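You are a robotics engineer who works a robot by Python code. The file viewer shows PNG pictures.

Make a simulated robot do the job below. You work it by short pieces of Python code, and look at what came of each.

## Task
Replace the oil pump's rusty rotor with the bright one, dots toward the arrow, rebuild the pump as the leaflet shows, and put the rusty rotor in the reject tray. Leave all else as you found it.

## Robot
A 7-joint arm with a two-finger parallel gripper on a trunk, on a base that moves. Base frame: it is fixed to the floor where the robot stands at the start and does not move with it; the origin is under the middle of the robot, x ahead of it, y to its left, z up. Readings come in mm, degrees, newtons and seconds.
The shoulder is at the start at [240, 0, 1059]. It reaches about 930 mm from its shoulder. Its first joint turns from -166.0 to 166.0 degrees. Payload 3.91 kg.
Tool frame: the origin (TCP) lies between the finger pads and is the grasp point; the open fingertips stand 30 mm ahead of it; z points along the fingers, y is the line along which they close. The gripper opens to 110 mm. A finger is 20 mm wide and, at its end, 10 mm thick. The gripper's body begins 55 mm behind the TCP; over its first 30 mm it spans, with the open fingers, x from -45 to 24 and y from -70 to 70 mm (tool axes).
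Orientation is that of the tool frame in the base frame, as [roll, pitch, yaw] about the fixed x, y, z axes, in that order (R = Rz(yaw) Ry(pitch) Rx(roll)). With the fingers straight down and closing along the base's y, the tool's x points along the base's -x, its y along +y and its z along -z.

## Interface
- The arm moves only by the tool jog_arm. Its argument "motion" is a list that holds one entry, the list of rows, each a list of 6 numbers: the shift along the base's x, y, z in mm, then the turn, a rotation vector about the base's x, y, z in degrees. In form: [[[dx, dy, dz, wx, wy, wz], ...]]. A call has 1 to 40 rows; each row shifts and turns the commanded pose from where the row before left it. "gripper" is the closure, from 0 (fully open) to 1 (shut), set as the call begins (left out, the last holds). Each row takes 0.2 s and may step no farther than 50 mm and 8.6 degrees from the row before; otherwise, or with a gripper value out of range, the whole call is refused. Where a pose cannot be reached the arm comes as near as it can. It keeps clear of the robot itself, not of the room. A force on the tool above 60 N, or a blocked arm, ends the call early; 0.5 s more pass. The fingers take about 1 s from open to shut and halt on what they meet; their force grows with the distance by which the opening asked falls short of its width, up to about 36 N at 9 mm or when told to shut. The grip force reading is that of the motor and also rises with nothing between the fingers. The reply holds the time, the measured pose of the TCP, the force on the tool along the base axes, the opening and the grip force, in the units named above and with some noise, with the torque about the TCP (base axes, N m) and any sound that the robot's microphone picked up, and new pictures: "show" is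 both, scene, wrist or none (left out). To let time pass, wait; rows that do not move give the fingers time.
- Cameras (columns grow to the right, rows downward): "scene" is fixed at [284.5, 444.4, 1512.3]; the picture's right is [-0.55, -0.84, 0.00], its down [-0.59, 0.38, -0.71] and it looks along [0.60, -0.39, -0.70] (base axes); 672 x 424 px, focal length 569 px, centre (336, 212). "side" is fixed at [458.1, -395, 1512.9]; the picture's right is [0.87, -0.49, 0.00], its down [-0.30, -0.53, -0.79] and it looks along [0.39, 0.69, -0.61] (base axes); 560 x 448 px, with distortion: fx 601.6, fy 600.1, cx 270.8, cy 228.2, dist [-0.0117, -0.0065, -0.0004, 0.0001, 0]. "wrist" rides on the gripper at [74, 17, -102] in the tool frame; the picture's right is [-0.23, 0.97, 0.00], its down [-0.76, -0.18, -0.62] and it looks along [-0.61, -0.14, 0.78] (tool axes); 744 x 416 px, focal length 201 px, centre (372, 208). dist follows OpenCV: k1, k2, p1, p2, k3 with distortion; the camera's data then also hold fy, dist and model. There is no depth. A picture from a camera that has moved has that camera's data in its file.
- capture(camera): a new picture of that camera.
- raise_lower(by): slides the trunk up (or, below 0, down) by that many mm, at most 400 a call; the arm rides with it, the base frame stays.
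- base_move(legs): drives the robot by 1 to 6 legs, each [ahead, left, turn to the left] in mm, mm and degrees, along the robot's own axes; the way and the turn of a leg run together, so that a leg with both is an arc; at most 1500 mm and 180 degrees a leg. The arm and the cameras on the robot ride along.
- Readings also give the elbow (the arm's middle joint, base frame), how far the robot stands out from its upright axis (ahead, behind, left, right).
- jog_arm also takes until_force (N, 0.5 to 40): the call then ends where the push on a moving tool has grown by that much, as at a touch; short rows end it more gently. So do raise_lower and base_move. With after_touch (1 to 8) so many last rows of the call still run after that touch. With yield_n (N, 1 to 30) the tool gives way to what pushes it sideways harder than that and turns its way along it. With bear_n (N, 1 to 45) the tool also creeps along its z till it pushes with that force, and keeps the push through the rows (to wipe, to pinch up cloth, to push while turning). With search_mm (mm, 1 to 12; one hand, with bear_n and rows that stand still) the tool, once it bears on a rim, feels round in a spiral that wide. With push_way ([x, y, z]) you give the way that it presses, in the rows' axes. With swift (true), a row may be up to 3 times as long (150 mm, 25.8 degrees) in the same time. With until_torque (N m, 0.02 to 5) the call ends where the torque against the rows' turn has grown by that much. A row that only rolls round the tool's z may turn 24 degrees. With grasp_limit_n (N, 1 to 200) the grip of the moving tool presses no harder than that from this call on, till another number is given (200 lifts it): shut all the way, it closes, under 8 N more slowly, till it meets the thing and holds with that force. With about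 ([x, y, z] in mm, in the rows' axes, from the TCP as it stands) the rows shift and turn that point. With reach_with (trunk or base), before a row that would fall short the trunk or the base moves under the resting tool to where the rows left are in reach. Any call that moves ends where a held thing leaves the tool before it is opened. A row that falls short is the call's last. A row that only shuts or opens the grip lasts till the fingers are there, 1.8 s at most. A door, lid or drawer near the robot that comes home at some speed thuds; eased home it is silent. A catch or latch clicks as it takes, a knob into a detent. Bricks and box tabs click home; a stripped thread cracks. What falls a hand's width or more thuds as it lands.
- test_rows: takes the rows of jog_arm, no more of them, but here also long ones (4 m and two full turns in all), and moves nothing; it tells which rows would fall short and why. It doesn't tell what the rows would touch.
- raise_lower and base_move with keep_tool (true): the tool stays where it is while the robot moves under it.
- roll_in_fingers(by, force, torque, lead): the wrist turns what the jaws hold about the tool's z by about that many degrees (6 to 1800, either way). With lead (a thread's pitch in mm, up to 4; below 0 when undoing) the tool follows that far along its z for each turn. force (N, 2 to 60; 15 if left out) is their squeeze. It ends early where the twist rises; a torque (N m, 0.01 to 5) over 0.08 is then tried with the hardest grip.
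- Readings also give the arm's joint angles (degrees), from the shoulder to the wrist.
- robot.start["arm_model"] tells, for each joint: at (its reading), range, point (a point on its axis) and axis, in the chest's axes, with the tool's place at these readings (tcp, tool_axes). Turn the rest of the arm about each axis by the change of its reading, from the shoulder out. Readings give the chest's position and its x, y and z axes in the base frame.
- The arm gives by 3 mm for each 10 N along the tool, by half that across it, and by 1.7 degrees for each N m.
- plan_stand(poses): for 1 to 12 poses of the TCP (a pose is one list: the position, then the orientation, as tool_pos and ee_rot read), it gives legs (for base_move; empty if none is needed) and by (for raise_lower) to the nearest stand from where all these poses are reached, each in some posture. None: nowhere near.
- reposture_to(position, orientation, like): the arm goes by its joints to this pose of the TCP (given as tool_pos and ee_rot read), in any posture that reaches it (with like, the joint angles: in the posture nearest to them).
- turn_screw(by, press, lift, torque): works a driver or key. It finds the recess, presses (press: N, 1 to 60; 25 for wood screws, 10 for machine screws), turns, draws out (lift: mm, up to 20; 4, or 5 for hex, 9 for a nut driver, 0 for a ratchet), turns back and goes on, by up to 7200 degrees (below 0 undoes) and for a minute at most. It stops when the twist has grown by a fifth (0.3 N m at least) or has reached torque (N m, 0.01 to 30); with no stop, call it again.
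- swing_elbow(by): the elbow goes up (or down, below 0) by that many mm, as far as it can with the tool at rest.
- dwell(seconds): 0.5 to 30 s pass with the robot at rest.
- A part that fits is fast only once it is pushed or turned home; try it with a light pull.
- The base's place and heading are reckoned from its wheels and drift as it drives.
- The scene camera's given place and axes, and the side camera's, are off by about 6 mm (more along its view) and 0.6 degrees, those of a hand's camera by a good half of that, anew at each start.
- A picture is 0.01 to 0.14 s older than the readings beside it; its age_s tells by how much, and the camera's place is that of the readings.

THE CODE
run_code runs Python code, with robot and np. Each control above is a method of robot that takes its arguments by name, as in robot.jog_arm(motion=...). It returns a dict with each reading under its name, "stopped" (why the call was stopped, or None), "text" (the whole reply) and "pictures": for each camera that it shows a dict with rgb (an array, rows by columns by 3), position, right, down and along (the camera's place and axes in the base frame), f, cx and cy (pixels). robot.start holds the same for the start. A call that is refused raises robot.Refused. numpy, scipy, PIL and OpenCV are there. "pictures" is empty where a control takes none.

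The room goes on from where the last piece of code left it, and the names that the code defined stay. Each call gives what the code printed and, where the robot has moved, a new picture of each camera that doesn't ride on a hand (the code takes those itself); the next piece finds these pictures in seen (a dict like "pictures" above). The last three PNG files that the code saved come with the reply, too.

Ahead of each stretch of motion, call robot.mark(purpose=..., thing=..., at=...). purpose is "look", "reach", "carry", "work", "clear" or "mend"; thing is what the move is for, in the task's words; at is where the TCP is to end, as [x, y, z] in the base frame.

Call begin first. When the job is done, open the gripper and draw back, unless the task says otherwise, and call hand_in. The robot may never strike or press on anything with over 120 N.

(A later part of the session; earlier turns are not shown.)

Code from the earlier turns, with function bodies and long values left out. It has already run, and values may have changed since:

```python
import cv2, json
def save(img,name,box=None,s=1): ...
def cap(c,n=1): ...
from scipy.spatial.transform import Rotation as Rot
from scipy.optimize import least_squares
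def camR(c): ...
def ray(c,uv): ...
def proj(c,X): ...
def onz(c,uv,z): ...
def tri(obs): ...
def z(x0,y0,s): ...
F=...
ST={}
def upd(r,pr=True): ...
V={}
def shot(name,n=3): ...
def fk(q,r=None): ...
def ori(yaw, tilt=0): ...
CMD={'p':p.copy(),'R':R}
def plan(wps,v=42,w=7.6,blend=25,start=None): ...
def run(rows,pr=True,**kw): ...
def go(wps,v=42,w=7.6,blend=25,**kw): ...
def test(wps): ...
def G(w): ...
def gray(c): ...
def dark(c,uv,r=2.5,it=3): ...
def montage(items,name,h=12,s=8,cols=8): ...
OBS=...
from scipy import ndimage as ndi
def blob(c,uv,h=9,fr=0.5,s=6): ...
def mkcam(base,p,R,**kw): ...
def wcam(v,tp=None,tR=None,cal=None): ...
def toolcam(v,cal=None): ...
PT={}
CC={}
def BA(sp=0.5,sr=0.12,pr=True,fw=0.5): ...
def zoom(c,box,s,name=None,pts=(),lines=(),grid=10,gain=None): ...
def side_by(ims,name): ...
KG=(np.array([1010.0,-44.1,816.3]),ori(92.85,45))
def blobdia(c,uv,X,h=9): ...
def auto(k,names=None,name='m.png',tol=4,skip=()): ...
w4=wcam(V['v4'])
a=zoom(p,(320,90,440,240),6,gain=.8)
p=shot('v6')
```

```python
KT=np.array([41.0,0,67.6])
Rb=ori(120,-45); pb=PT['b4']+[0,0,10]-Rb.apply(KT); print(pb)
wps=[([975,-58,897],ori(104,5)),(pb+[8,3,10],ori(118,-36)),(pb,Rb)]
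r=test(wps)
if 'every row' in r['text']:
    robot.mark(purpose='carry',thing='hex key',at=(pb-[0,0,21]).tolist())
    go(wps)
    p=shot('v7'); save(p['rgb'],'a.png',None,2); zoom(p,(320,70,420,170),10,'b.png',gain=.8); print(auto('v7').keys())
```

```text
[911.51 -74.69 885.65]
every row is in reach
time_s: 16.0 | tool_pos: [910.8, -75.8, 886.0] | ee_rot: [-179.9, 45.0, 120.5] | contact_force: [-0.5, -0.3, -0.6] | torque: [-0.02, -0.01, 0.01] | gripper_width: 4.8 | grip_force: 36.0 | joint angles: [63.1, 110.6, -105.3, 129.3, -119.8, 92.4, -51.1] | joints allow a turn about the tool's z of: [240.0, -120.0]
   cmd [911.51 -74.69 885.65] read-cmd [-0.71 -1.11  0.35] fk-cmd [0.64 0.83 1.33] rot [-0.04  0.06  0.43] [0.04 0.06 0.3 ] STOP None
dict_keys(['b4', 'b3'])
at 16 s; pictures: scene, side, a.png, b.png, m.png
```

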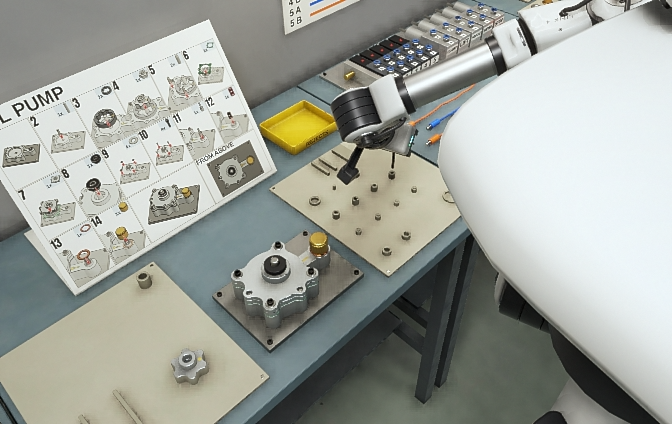

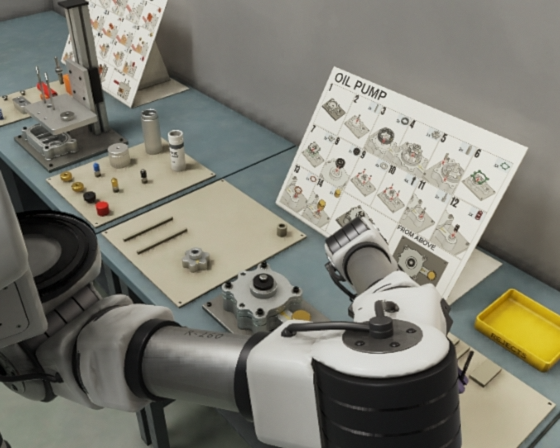

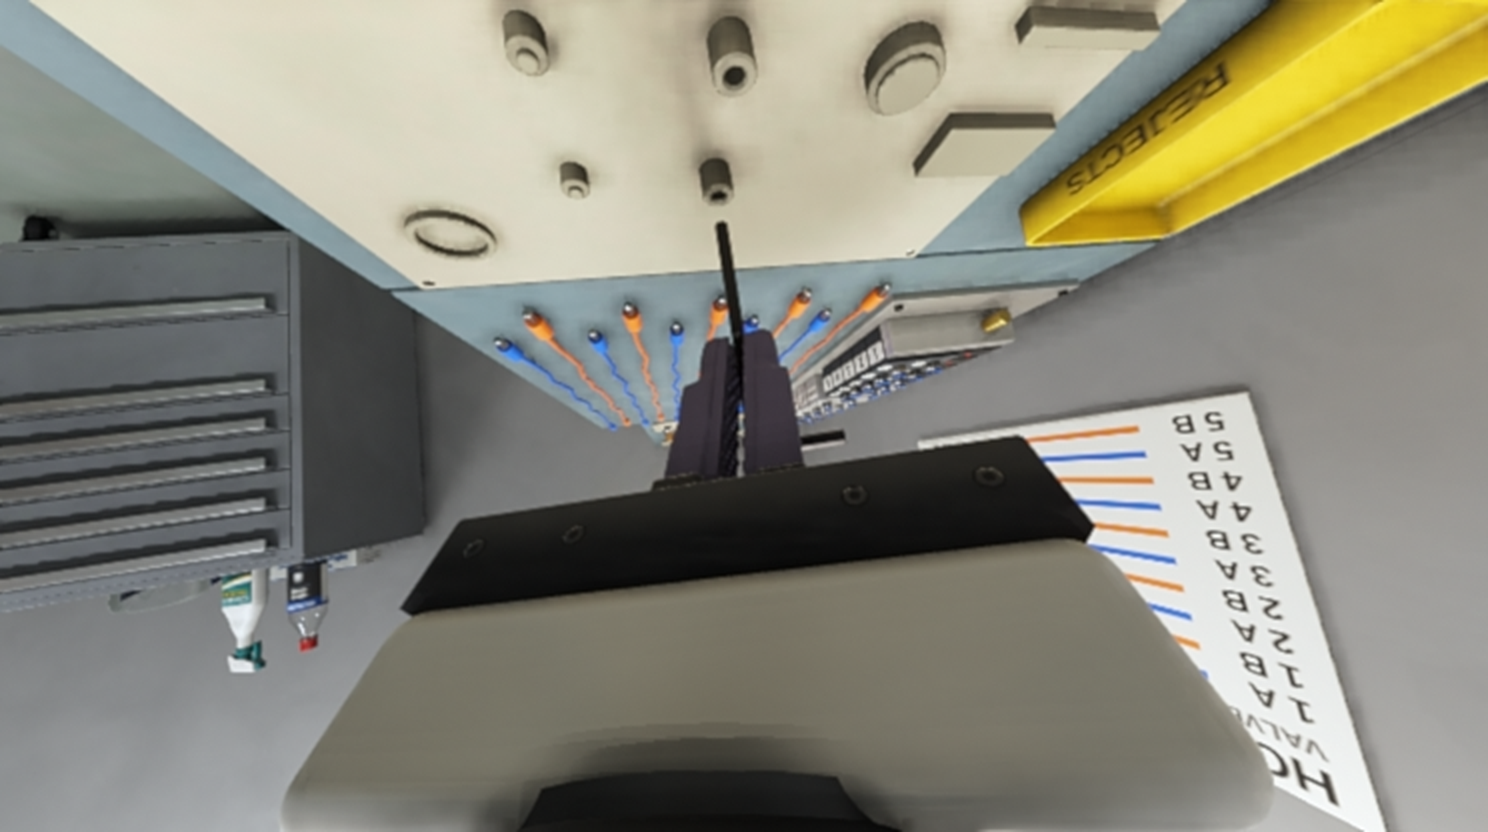

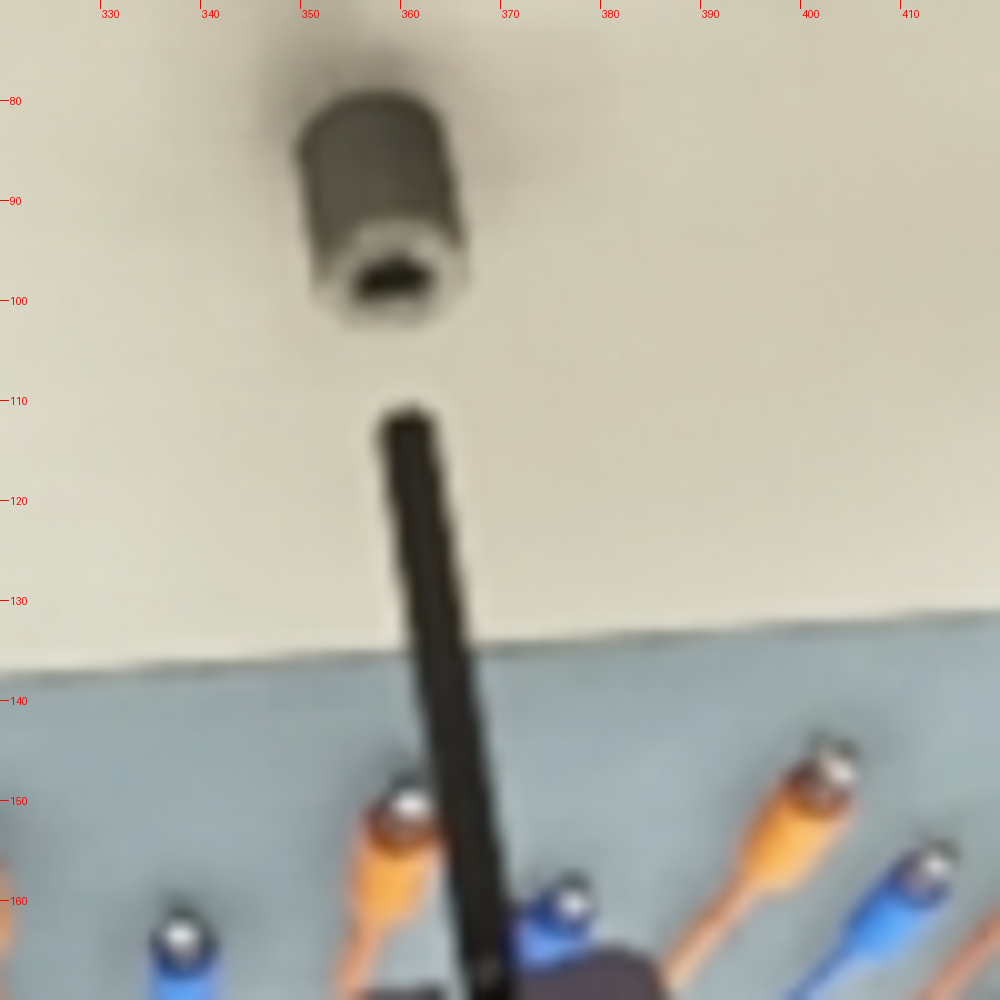

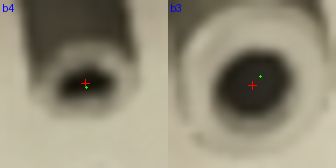

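```python
OBS['v7']['mNR']=blob(V['v7'],(428/2,283/2),h=6); OBS['v7']['mFR']=blob(V['v7'],(912/2,253/2),h=5)
auto('v6',name='n.png',skip=('plNR','plFR'))
BA(sp=0.8,sr=0.17)
S1=cap('scene',5); zoom(S1,(372,145,412,190),20,'a.png',pts=proj(CC['S'],[PT['b4'],CC['v7']['tp2']+CC['v7']['tR2'].apply(KT)]))
print(ST['r']['elbow'])
```

```text
HE [ 3.87  2.34 -5.36 -0.2  -0.1  -0.34 -0.02 -0.17  0.81] sd [0.71 0.47 0.83 0.2  0.15 0.14 0.6  0.2  0.25] cost 13.042042991042063
v1 [-0.35 -0.08  0.56  0.07  0.04  0.04] {}
v2 [ 0.55  0.24 -0.89 -0.02 -0.03  0.04] {}
v3 [ 0.07 -0.62 -0.06 -0.   -0.04 -0.04] {}
v0 [ 1.46 -1.2  -0.04 -0.07 -0.05 -0.17] {}
S [ 5.77 -1.24 -5.04  0.44 -0.19 -0.23] {}
D [ 0.14 -7.72 -1.13 -0.07 -0.33  0.03] {}
v4 [-0.26 -0.49  0.35 -0.01  0.01  0.09] {}
v7 [ 0.25  0.71  0.27  0.01 -0.01 -0.08] {}
v6 [-0.41  0.42 -0.23 -0.03  0.02  0.02] {}
fing [[-0.4, -0.0], [0.2, -0.0], [-0.1, -0.0], [-0.1, 0.1], [0.1, -0.2], [-0.2, -0.2], [0.3, 0.1]]
d1 [773.54  31.51 793.49] [0.77 0.81 0.96]
d2 [783.8  -17.46 793.72] [0.72 0.7  0.91]
b1 [890.96  55.54 797.6 ] [0.59 0.72 0.84]
b2 [901.07   6.55 797.74] [0.52 0.56 0.79]
b4 [921.39 -91.25 797.92] [0.48 0.5  0.78]
mFL [1021.08  111.25  785.14] [0.69 1.16 1.1 ]
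plNR [763.57  99.91 790.64] [0.93 1.07 1.12]
plFR [883.24 124.54 790.48] [0.8  1.08 1.09]
b3 [911.16 -42.39 797.77] [0.47 0.47 0.73]
mNR [ 792.43 -198.44  785.35] [1.17 1.81 1.57]
plNL [727.11 278.79 789.99] [1.45 1.77 1.83]
mFR [1072.37 -139.81  786.21] [5.07 4.32 3.52]
mat1FR [968.04 370.49 783.86] [1.99 2.16 2.36]
sh [934.68 392.33 805.18] [1.76 2.23 2.16]
[652.1, -225.0, 1175.1]
at 16 s; pictures: n.png, a.png
```

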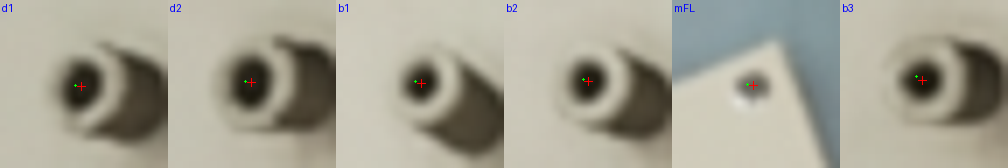

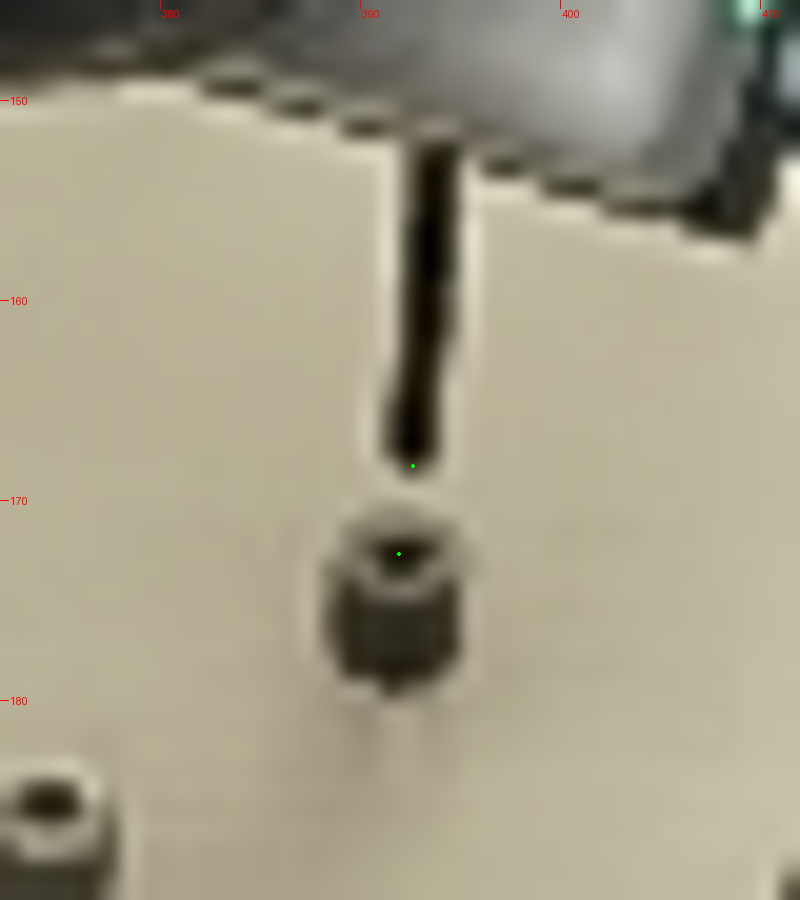

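```python
C=CC
ktip,e=tri([(C['v2'],(507.0,124.7)),(C['v3'],(381.4,121.4)),(C['v4'],(360.7,111.7)),(C['S'],(313.6,172.7)),(C['D'],(436.0,338.2))]);print('tip',ktip,e)
ksh,e=tri([(C['v2'],(464.2,210.1)),(C['v3'],(427.1,203.8)),(C['v4'],(424,217.2)),(C['S'],(341.6,145.8)),(C['D'],(496.3,367.8))]);print('short',ksh,e)
KEY0=(ktip,ksh)
print('tool frame',C['v4']['tR2'].inv().apply(ktip-C['v4']['tp2']),C['v4']['tR2'].inv().apply(ksh-C['v4']['tp2']), C['v4']['tp2'])
KT=C['v4']['tR2'].inv().apply(ktip-C['v4']['tp2']); 
o,d=ray(toolcam(V['v7']),(360.6,111.8)); KT=o+d*np.dot(KT-o,d); print(KT)
tip=C['v7']['tp2']+C['v7']['tR2'].apply(KT); print(tip-PT['b4'])
print(tri([(C['v7'],(360.6,111.8)),(C['S'],(392.55,167.8))])[0]-PT['b4'])
```

```text
tip [1006.52   31.08  795.62] [0.3, 0.1, 0.2, 0.2, 0.2]
short [1044.74  -59.02  796.3 ] [0.1, 0.3, 0.4, 0.5, 0.6]
tool frame [40.16  0.4  67.99] [-24.52  34.32   2.84] [1009.64  -45.29  815.45]
[40.3   0.23 68.01]
[-0.32 -0.66 11.76]
[-0.47 -0.14 12.25]
at 16 s; pictures: none, as the robot has not moved
```

```python
r=run([[0.35,0.5,-5,0,0,0],[0,0,-4,0,0,0]]+[[0,0,-2,0,0,0]]*7+[[0,0,-1,0,0,0]]*2,until_force=3)
p=shot('v8'); zoom(p,(320,70,420,170),10,'b.png',gain=.8)
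```

```text
time_s: 18.5 | tool_pos: [911.5, -75.5, 862.2] | ee_rot: [-179.9, 45.0, 120.4] | contact_force: [0.3, -0.1, 1.8] | torque: [-0.05, -0.01, 0.0] | gripper_width: 4.8 | grip_force: 36.1 | joint angles: [61.6, 108.5, -108.9, 128.8, -122.8, 92.0, -49.2] | joints allow a turn about the tool's z of: [240.0, -130.0]
   cmd [911.86 -74.19 860.65] read-cmd [-0.36 -1.31  1.55] fk-cmd [-0.15  0.89  0.91] rot [-0.04  0.06  0.33] [0.02 0.2  0.29] STOP None
at 19 s; pictures: scene, side, b.png
```

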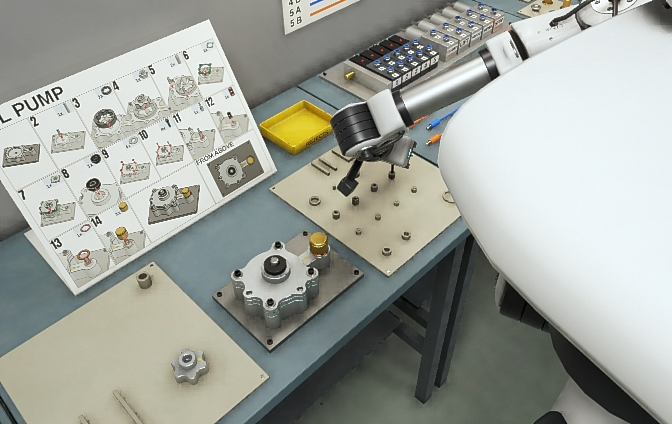

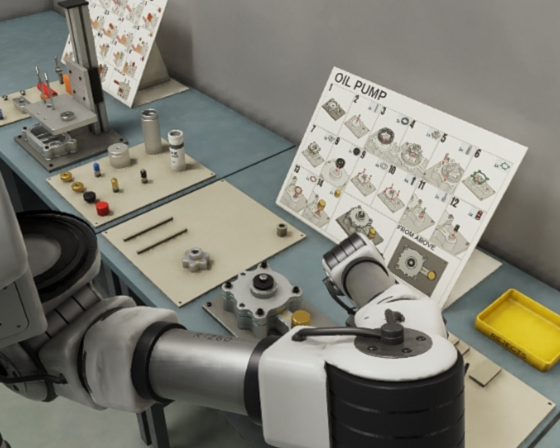

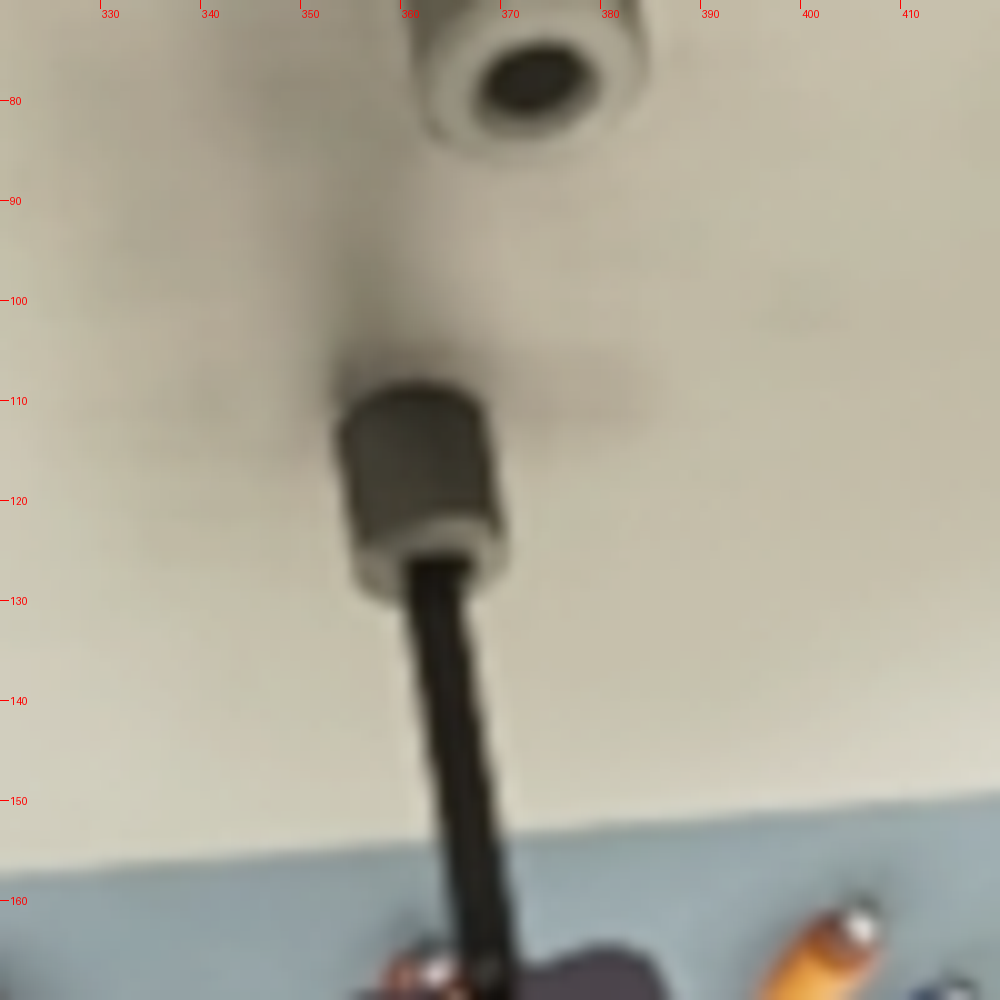

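```python
robot.mark(purpose='clear',thing='hex key',at=[897,-50,890])
run([[0,0,0.4,0,0,0],[0,0,0,0,0,0],[0,0,0,0,0,0]],gripper=G(26))
p=shot('v9'); a=zoom(p,(320,90,440,240),6,gain=.8)
zt=CMD['R'].apply([0,0,1])
robot.mark(purpose='reach',thing='hex key',at=[925,-89,872])
P0=CMD['p'].copy()
go([(P0-42*zt,None),(P0-42*zt+[2,-4,32],ori(108,-36)),([924,-90,924],ori(30,0))],blend=15)
p=shot('v10'); side_by([a,zoom(p,(320,90,440,240),6,gain=.8)],'a.png'); save(p['rgb'],'b.png',None,2)
S1=cap('scene',5); D2=cap('side',5); side_by([zoom(S1,(365,105,425,190),11),zoom(D2,(420,345,520,440),9)],'c.png')
```

```text
time_s: 19.9 | tool_pos: [911.2, -75.3, 859.9] | ee_rot: [-179.9, 45.0, 120.4] | contact_force: [0.1, -0.2, 0.3] | mean force: [-0.7, 0.41, 0.21] | torque: [-0.02, 0.01, -0.03] | gripper_width: 25.9 | grip_force: 0.2 | joint angles: [61.6, 108.5, -109.0, 128.8, -123.0, 92.0, -49.1] | joints allow a turn about the tool's z of: [240.0, -130.0]
   cmd [911.86 -74.19 861.05] read-cmd [-0.66 -1.11 -1.15] fk-cmd [0.24 0.32 0.13] rot [-0.04  0.06  0.33] [-0.07  0.08  0.28] STOP None
time_s: 23.6 | tool_pos: [924.4, -91.0, 925.2] | ee_rot: [179.8, 0.2, 29.9] | contact_force: [-1.3, -0.3, 0.0] | torque: [0.03, 0.02, -0.01] | gripper_width: 25.9 | grip_force: 0.2 | joint angles: [72.4, 96.8, -84.7, 106.6, -82.1, 93.4, 4.6] | joints allow a turn about the tool's z of: [170.0, -170.0]
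   cmd [924. -90. 924.] read-cmd [ 0.4 -1.   1.2] fk-cmd [0.08 0.33 0.82] rot [-0.27  0.07 -0.1 ] [-0.28  0.17 -0.02] STOP None
at 24 s; pictures: scene, side, a.png, b.png, c.png
```

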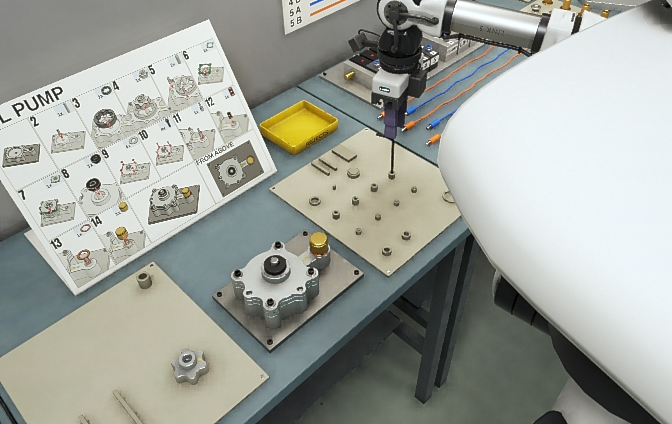

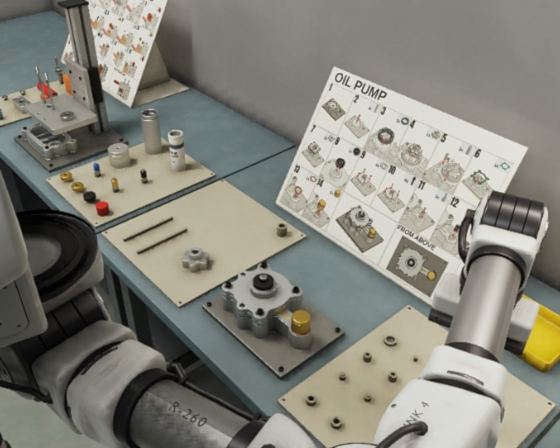

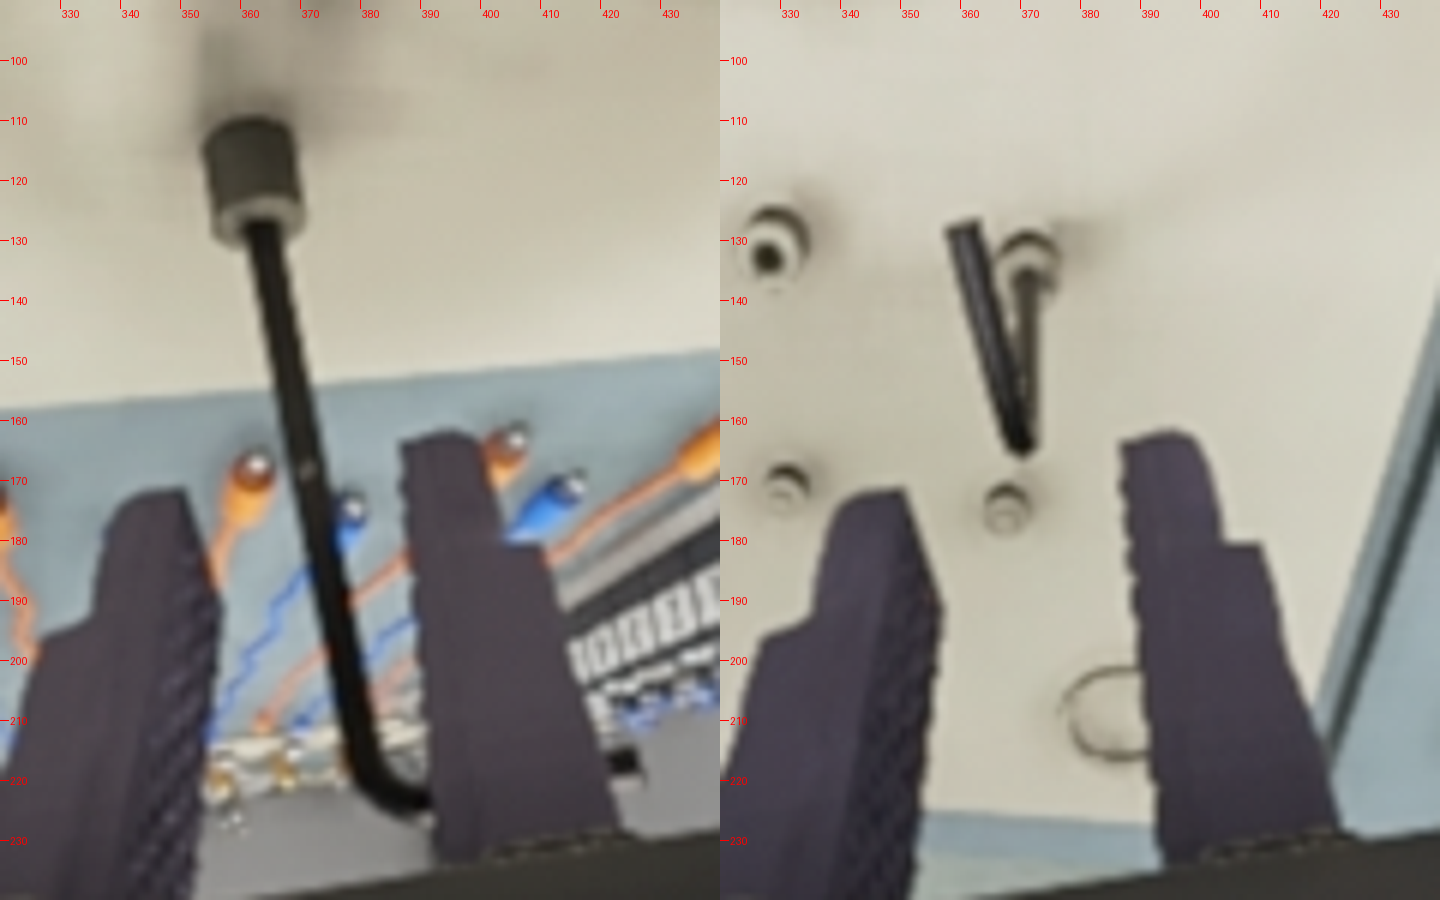

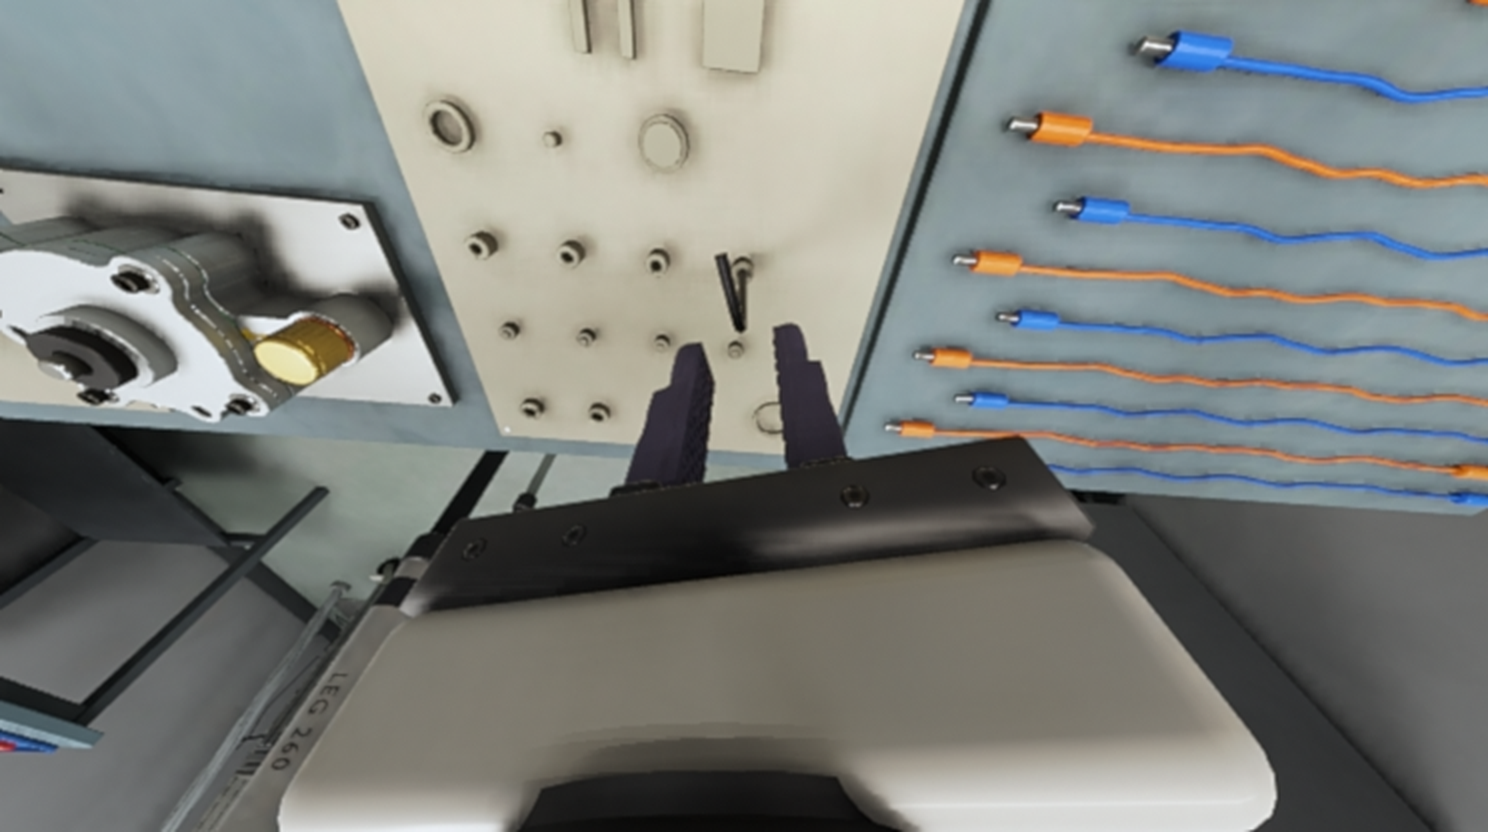

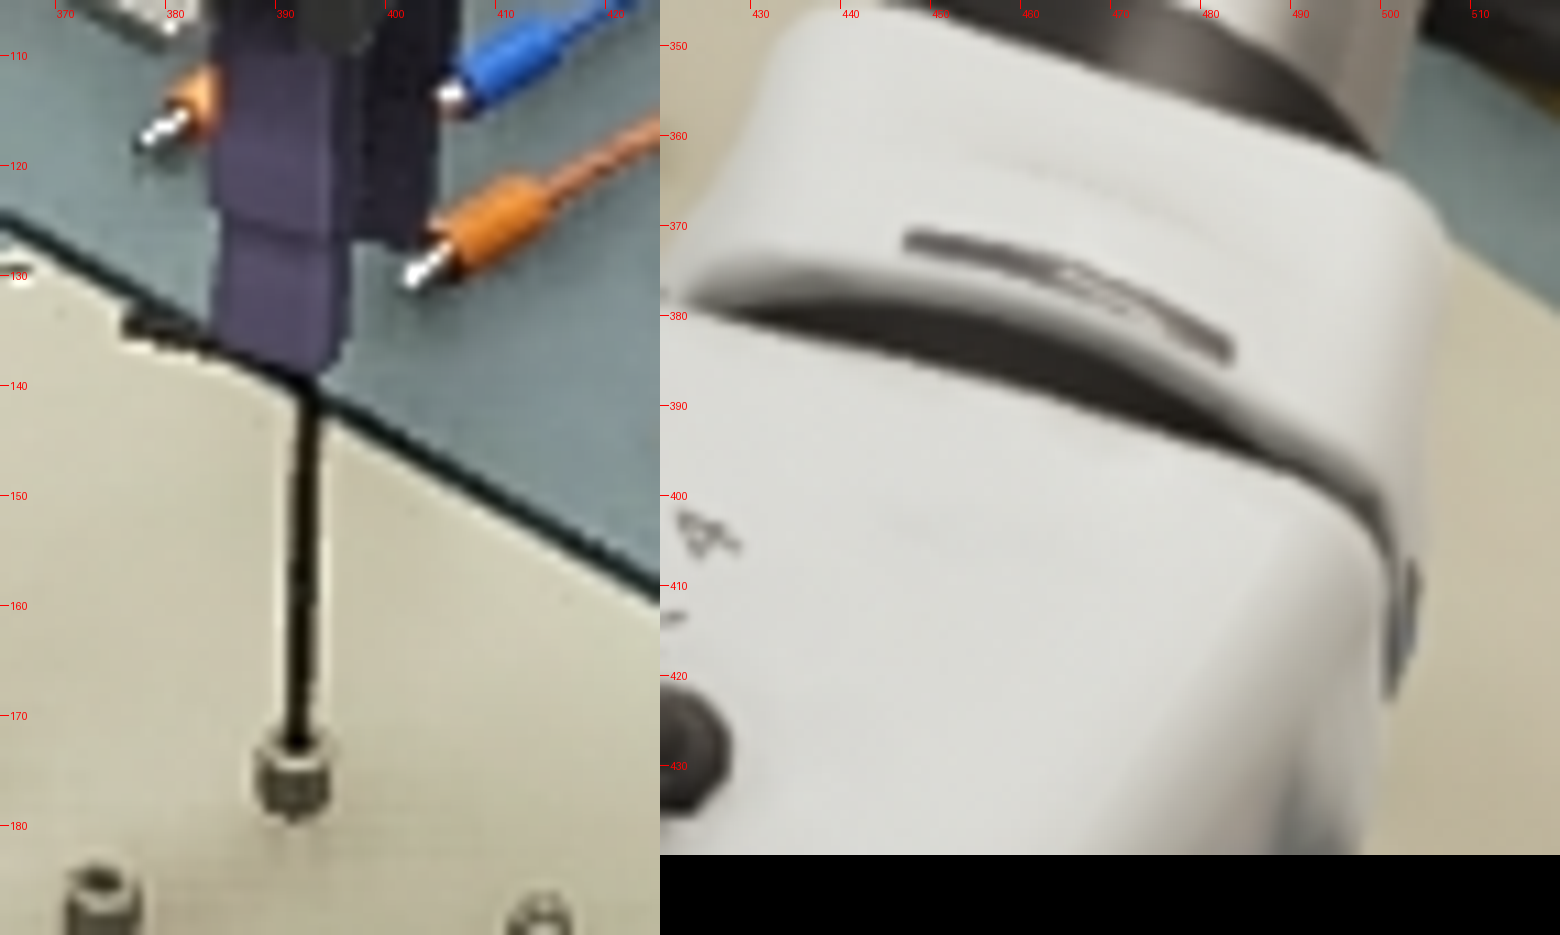

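```python
auto('v10',name=None,skip=('plNR','plFR','b4','plNL','sh','mat1FR'))
OBS['v8']={'b3':blob(V['v8'],(373.4,78),h=14)}
BA(sp=0.8,sr=0.17,pr=False); print({n:(proj(CC['v10'],PT[n])[0]-u).round(1).tolist() for n,u in OBS['v10'].items()}, CC['v10']['tp2']-V['v10']['tp'])
def centre_pts(c,A,B,n=12,hw=4,wpx=None):
    g=gray(c); a,b=proj(c,[A,B]); t=(b-a)/np.linalg.norm(b-a); nn=np.array([-t[1],t[0]]); out=[]
    s=np.linspace(-hw,hw,41)
    for f in np.linspace(0,1,n):
        m=a+f*(b-a); pr=np.mean([ndi.map_coordinates(g,[m[1]+k*t[1]+s*nn[1]-.5,m[0]+k*t[0]+s*nn[0]-.5],order=1) for k in(-1,0,1)],0)
        i=np.argmin(pr); lo=pr[i]; l=pr[:i+1].max(); h=pr[i:].max()
        tl=(lo+l)/2; th=(lo+h)/2
        il=np.where(pr[:i+1]>tl)[0]; ih=np.where(pr[i:]>th)[0]
        if len(il)==0 or len(ih)==0 or min(l,h)-lo<35: continue
        il=il[-1]; ih=ih[0]+i
        e0=np.interp(tl,[pr[il+1],pr[il]],[s[il+1],s[il]]); e1=np.interp(th,[pr[ih-1],pr[ih]],[s[ih-1],s[ih]])
        out.append(m+nn*(e0+e1)/2)
    return np.array(out)
def linedist(c,A,B,pts):
    a,b=proj(c,[A,B]); t=(b-a)/np.linalg.norm(b-a); return (pts-a)@np.array([-t[1],t[0]])
KL,KS=92.0,34.0
def keypts(tip,R): return tip, tip+R.apply([0,0,-KL]), tip+R.apply([KS,0,-KL])
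cS=dict(CC['S'],rgb=S1['rgb']); cW=CC['v10']
tip0=PT['b4']-[0,0,12]; R0=ori(30,0)*Rot.from_euler('y',-2.5,degrees=True)
A,B,E=keypts(tip0,R0)
pS=centre_pts(cS,A+(B-A)*.2,A+(B-A)*.85,14,3.5); pW=centre_pts(cW,A+(B-A)*.35,A+(B-A)*.6,5,3.6); pW2=centre_pts(cW,B+(E-B)*.72,B+(E-B)*.95,5,5)
def fr(x):
    R=R0*Rot.from_rotvec(x[3:],degrees=True); A,B,E=keypts(tip0+x[:3],R)
    q=A+(B-A)*12/KL
    return np.r_[linedist(cS,A,B,pS)/.3,linedist(cW,A,B,pW)/.2,linedist(cW,B,E,pW2)/.2,(proj(cW,E)[0]-(360.3,127.3))/.4,(proj(cS,E)[0]-(376.2,134.2))/.5,x[:3]/.4,(q-PT['b4'])[:2]/.4]
s=least_squares(fr,np.zeros(6)); print(s.x,s.cost, np.sqrt(np.diag(np.linalg.inv(s.jac.T@s.jac))))
Rk=R0*Rot.from_rotvec(s.x[3:],degrees=True); tipk=tip0+s.x[:3]; print(tipk,Rk.as_euler('xyz',degrees=True),keypts(tipk,Rk))
side_by([zoom(cS,(365,125,415,185),14,pts=pS,lines=[proj(cS,keypts(tipk,Rk))]),zoom(cW,(345,115,395,175),14,pts=np.r_[pW,pW2],lines=[proj(cW,keypts(tipk,Rk))])],'a.png')
```

```text
{'d1': [-0.0, -0.1], 'd2': [-0.0, 0.1], 'b1': [0.1, 0.0], 'b2': [-0.1, 0.1], 'b3': [0.0, 0.1], 'mNR': [0.0, -2.4]} [-1.02 -0.25 -1.  ]
[-0.04 -0.27  0.02  0.11  0.85  0.22] 3.1225370744757495 [0.25 0.24 0.37 0.42 0.22 0.91]
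[921.51 -91.76 786.52] [-179.9     1.65   29.78] (array([921.51, -91.76, 786.52]), array([923.9 , -90.57, 878.48]), array([953.39, -73.69, 877.5 ]))
at 24 s; pictures: a.png
```

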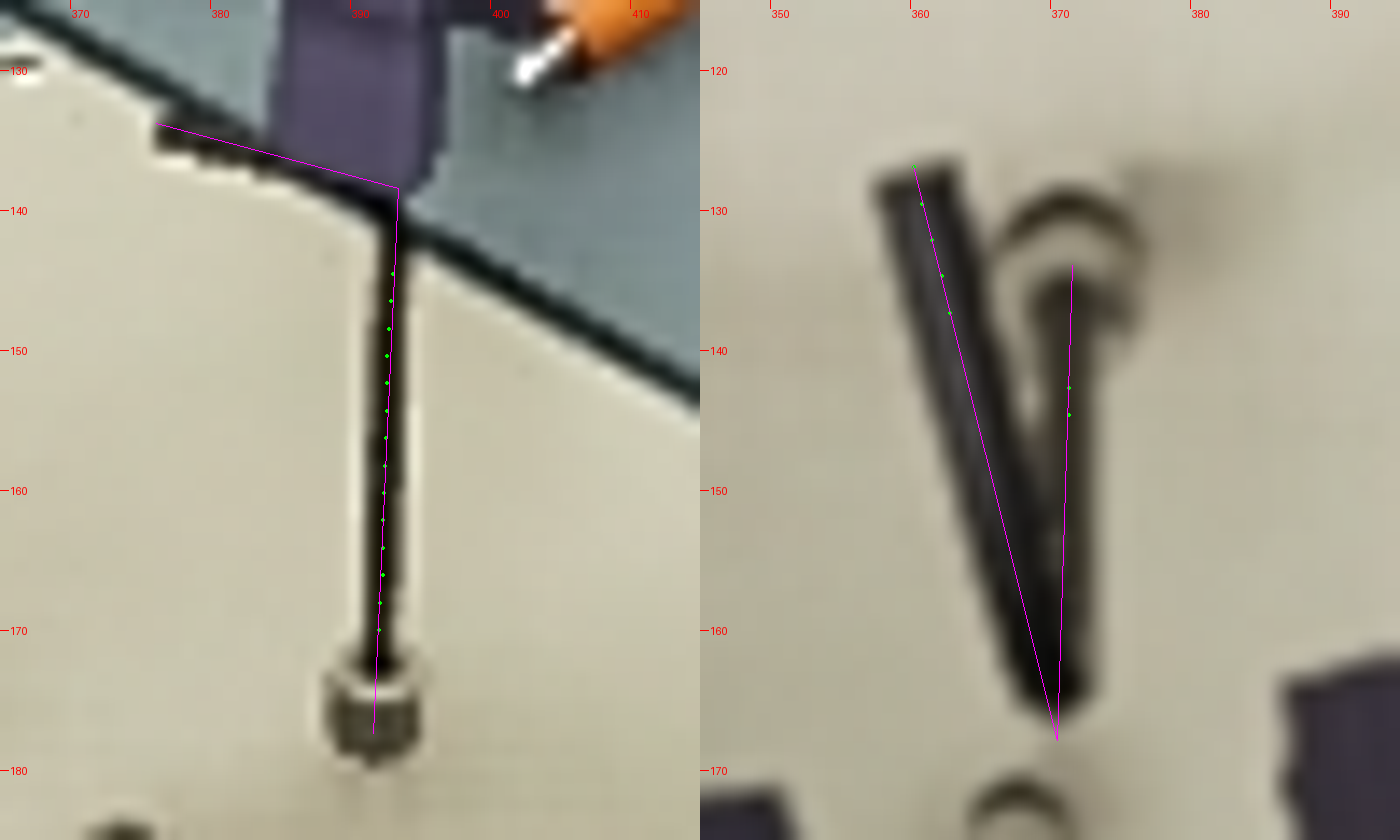

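```python
OBS['v10'].pop('mNR')
def loc(k,sp=0.9,sr=0.18,pr=True):
    v=V[k]; ns=[n for n in OBS[k] if n in PT]
    def cam(d): return wcam(v,v['tp']+d[:3],Rot.from_rotvec(d[3:],degrees=True)*v['tR'])
    def f(d):
        e=(proj(cam(d),[PT[n] for n in ns])-np.array([OBS[k][n] for n in ns])).ravel()/.25 if ns else []
        return np.r_[e,d[:3]/sp,d[3:]/sr]
    s=least_squares(f,np.zeros(6),loss='soft_l1',f_scale=2); c=cam(s.x); c['tp2']=v['tp']+s.x[:3]; c['tR2']=Rot.from_rotvec(s.x[3:],degrees=True)*v['tR']; CC[k]=c
    if pr: print('loc',k,s.x,'sd',np.sqrt(np.diag(np.linalg.inv(s.jac.T@s.jac)))[:3],'true-cmd',c['tp2']-CMD['p'],np.degrees((c['tR2']*CMD['R'].inv()).as_rotvec()),{n:(proj(c,PT[n])[0]-OBS[k][n]).round(1).tolist() for n in ns})
    return c
def sync(c): CMD['p']=c['tp2'].copy(); CMD['R']=c['tR2']
sync(loc('v10'))
KG2=(tipk+Rk.apply([0,0,-87]),Rk)
robot.mark(purpose='reach',thing='hex key',at=KG2[0].tolist())
go([KG2],v=20,gripper=G(18))
p=shot('v11'); auto('v11',name=None,skip=('plNR','plFR','b4','plNL','sh','mat1FR','mNR','mFR')); c=loc('v11')
print([c['tR2'].inv().apply(q-c['tp2']) for q in keypts(tipk,Rk)])
zoom(c,(320,120,420,240),8,'a.png',lines=[proj(toolcam(p),[[0,0,87],[0,0,-5],[34,0,-5]])],gain=.8)
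```

```text
loc v10 [-0.97 -0.11 -0.66 -0.07 -0.03  0.06] sd [0.41 0.41 0.63] true-cmd [-0.57 -1.11  0.54] [-0.35  0.04 -0.04] {'d1': [0.0, -0.2], 'd2': [-0.0, -0.0], 'b1': [0.1, 0.1], 'b2': [-0.1, 0.1], 'b3': [-0.0, -0.0]}
time_s: 24.8 | tool_pos: [923.1, -90.5, 873.3] | ee_rot: [-179.6, 1.5, 29.9] | contact_force: [0.6, -1.1, 1.2] | torque: [0.02, 0.01, 0.01] | gripper_width: 17.9 | grip_force: 0.0 | joint angles: [71.7, 93.7, -89.8, 106.7, -86.0, 90.6, 4.9] | joints allow a turn about the tool's z of: [170.0, -170.0]
   cmd [923.77 -90.64 873.48] read-cmd [-0.67  0.14 -0.18] fk-cmd [0.67 1.36 1.25] rot [0.34 0.02 0.11] [ 0.23 -0.05  0.15] STOP None
loc v11 [ 0.15 -0.27 -0.23 -0.   -0.03  0.09] sd [0.31 0.29 0.51] true-cmd [-0.52 -0.13 -0.42] [ 0.34 -0.01  0.2 ] {'d1': [0.1, 0.1], 'd2': [-0.1, -0.1], 'b1': [-0.0, 0.0], 'b2': [-0.0, 0.0], 'b3': [0.1, -0.1]}
[array([ 0.23,  0.57, 86.57]), array([ 0.52,  0.12, -5.43]), array([34.52,  0.24, -5.33])]
at 25 s; pictures: scene, side, a.png
```

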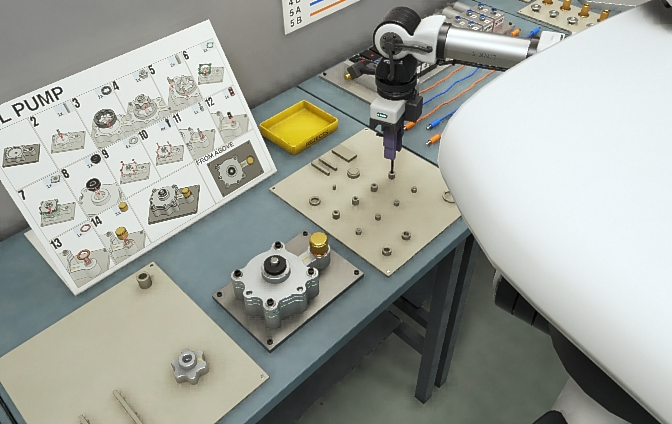

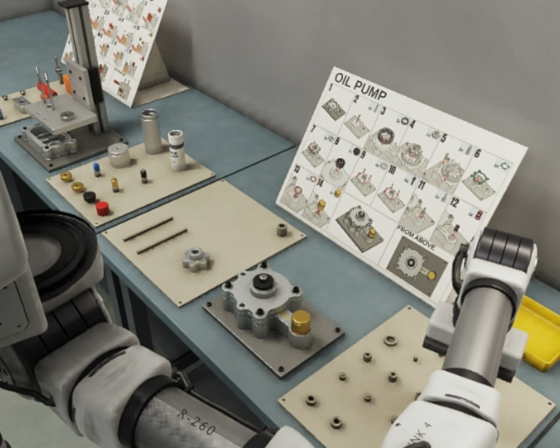

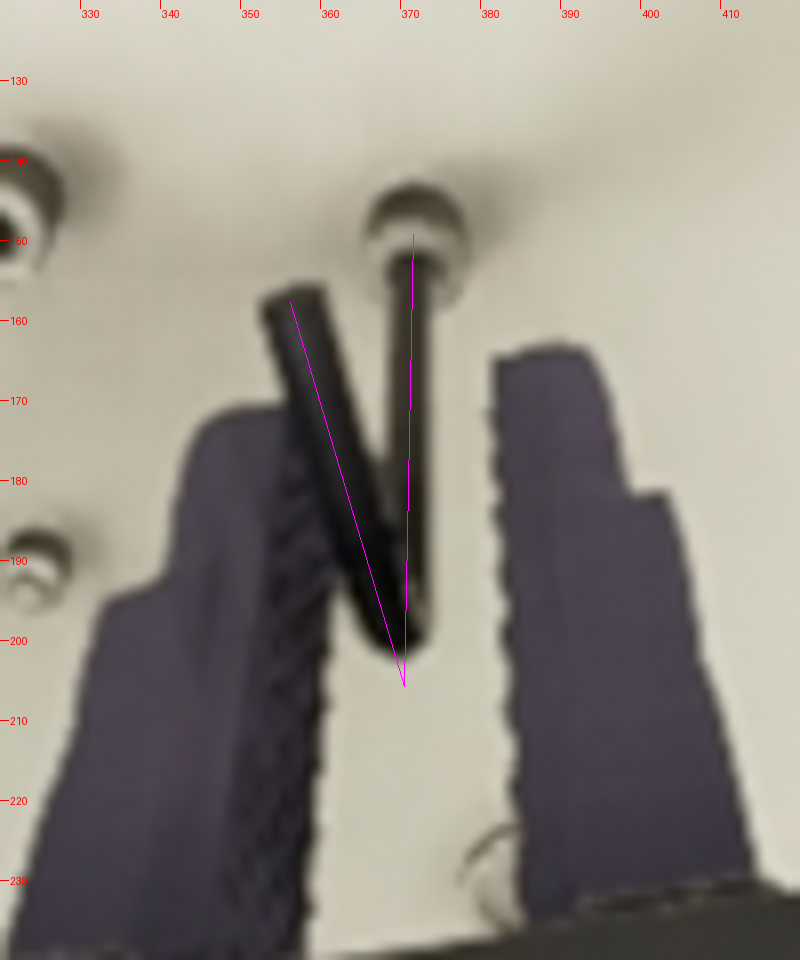

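```python
SC={}
for n,k in [('A','scrA(near,left)'),('B','scrB(far,left)'),('C','scrC(far,right)'),('D','scrD(near,right)'),('shaft','shaft')]:
    SC[n],e=tri([(CC['S'],F[k][0][1]),(CC['D'],F[k][1][1]),(CC['v0'],F[k][2][1])]); print(n,SC[n],e)
run([[0,0,0,0,0,0]],gripper=1.0)
p=shot('v12'); a=zoom(p,(330,125,410,225),8,lines=[proj(toolcam(p),[[0,0,87],[0,0,-5],[34,0,-5]])],gain=.8)
robot.mark(purpose='carry',thing='hex key to the first cover screw',at=(SC['C']+[0,0,93]).tolist())
P0=CMD['p'].copy(); up=-CMD['R'].apply([0,0,1])
go([(P0+up*8,None),(P0+up*30,None),([890,20,965],ori(30,0)),(SC['C']+[0,0,87+22],ori(30,0))],blend=20)
p=shot('v13'); side_by([a,zoom(p,(330,125,410,225),8,lines=[proj(toolcam(p),[[0,0,87],[0,0,-5],[34,0,-5]])],gain=.8)],'a.png'); save(p['rgb'],'b.png',None,2)
```

```text
A [754.05 257.31 841.92] [0.9, 0.7, 1.6]
B [828.82 272.9  841.61] [0.5, 1.2, 1.6]
C [845.51 194.09 841.54] [0.5, 0.4, 0.9]
D [770.71 178.83 841.56] [0.9, 0.5, 1.3]
shaft [800.68 222.59 864.97] [1.1, 0.5, 1.2]
time_s: 25.6 | tool_pos: [923.1, -90.5, 873.2] | ee_rot: [-179.6, 1.5, 29.9] | contact_force: [0.5, -0.1, 0.4] | mean force: [0.05, -0.01, 0.23] | torque: [-0.01, 0.01, 0.01] | gripper_width: 4.5 | grip_force: 35.8 | joint angles: [71.7, 93.7, -89.8, 106.7, -86.0, 90.6, 4.9] | joints allow a turn about the tool's z of: [170.0, -170.0]
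   cmd [923.77 -90.64 873.48] read-cmd [-0.67  0.14 -0.28] fk-cmd [0.67 1.36 1.15] rot [0.34 0.02 0.11] [ 0.23 -0.05  0.15] STOP None
time_s: 28.2 | tool_pos: [845.8, 193.9, 949.3] | ee_rot: [-179.9, 0.2, 29.8] | contact_force: [0.3, -1.1, 0.3] | torque: [-0.01, 0.01, 0.01] | gripper_width: 4.5 | grip_force: 36.0 | joint angles: [43.9, 104.0, -82.0, 121.9, -73.8, 89.2, 48.8] | joints allow a turn about the tool's z of: [130.0, -220.0]
   cmd [845.51 194.09 950.54] read-cmd [ 0.29 -0.19 -1.24] fk-cmd [ 0.99  0.91 -0.11] rot [-0.01  0.22 -0.2 ] [ 0.07  0.12 -0.07] STOP None
at 28 s; pictures: scene, side, a.png, b.png
```

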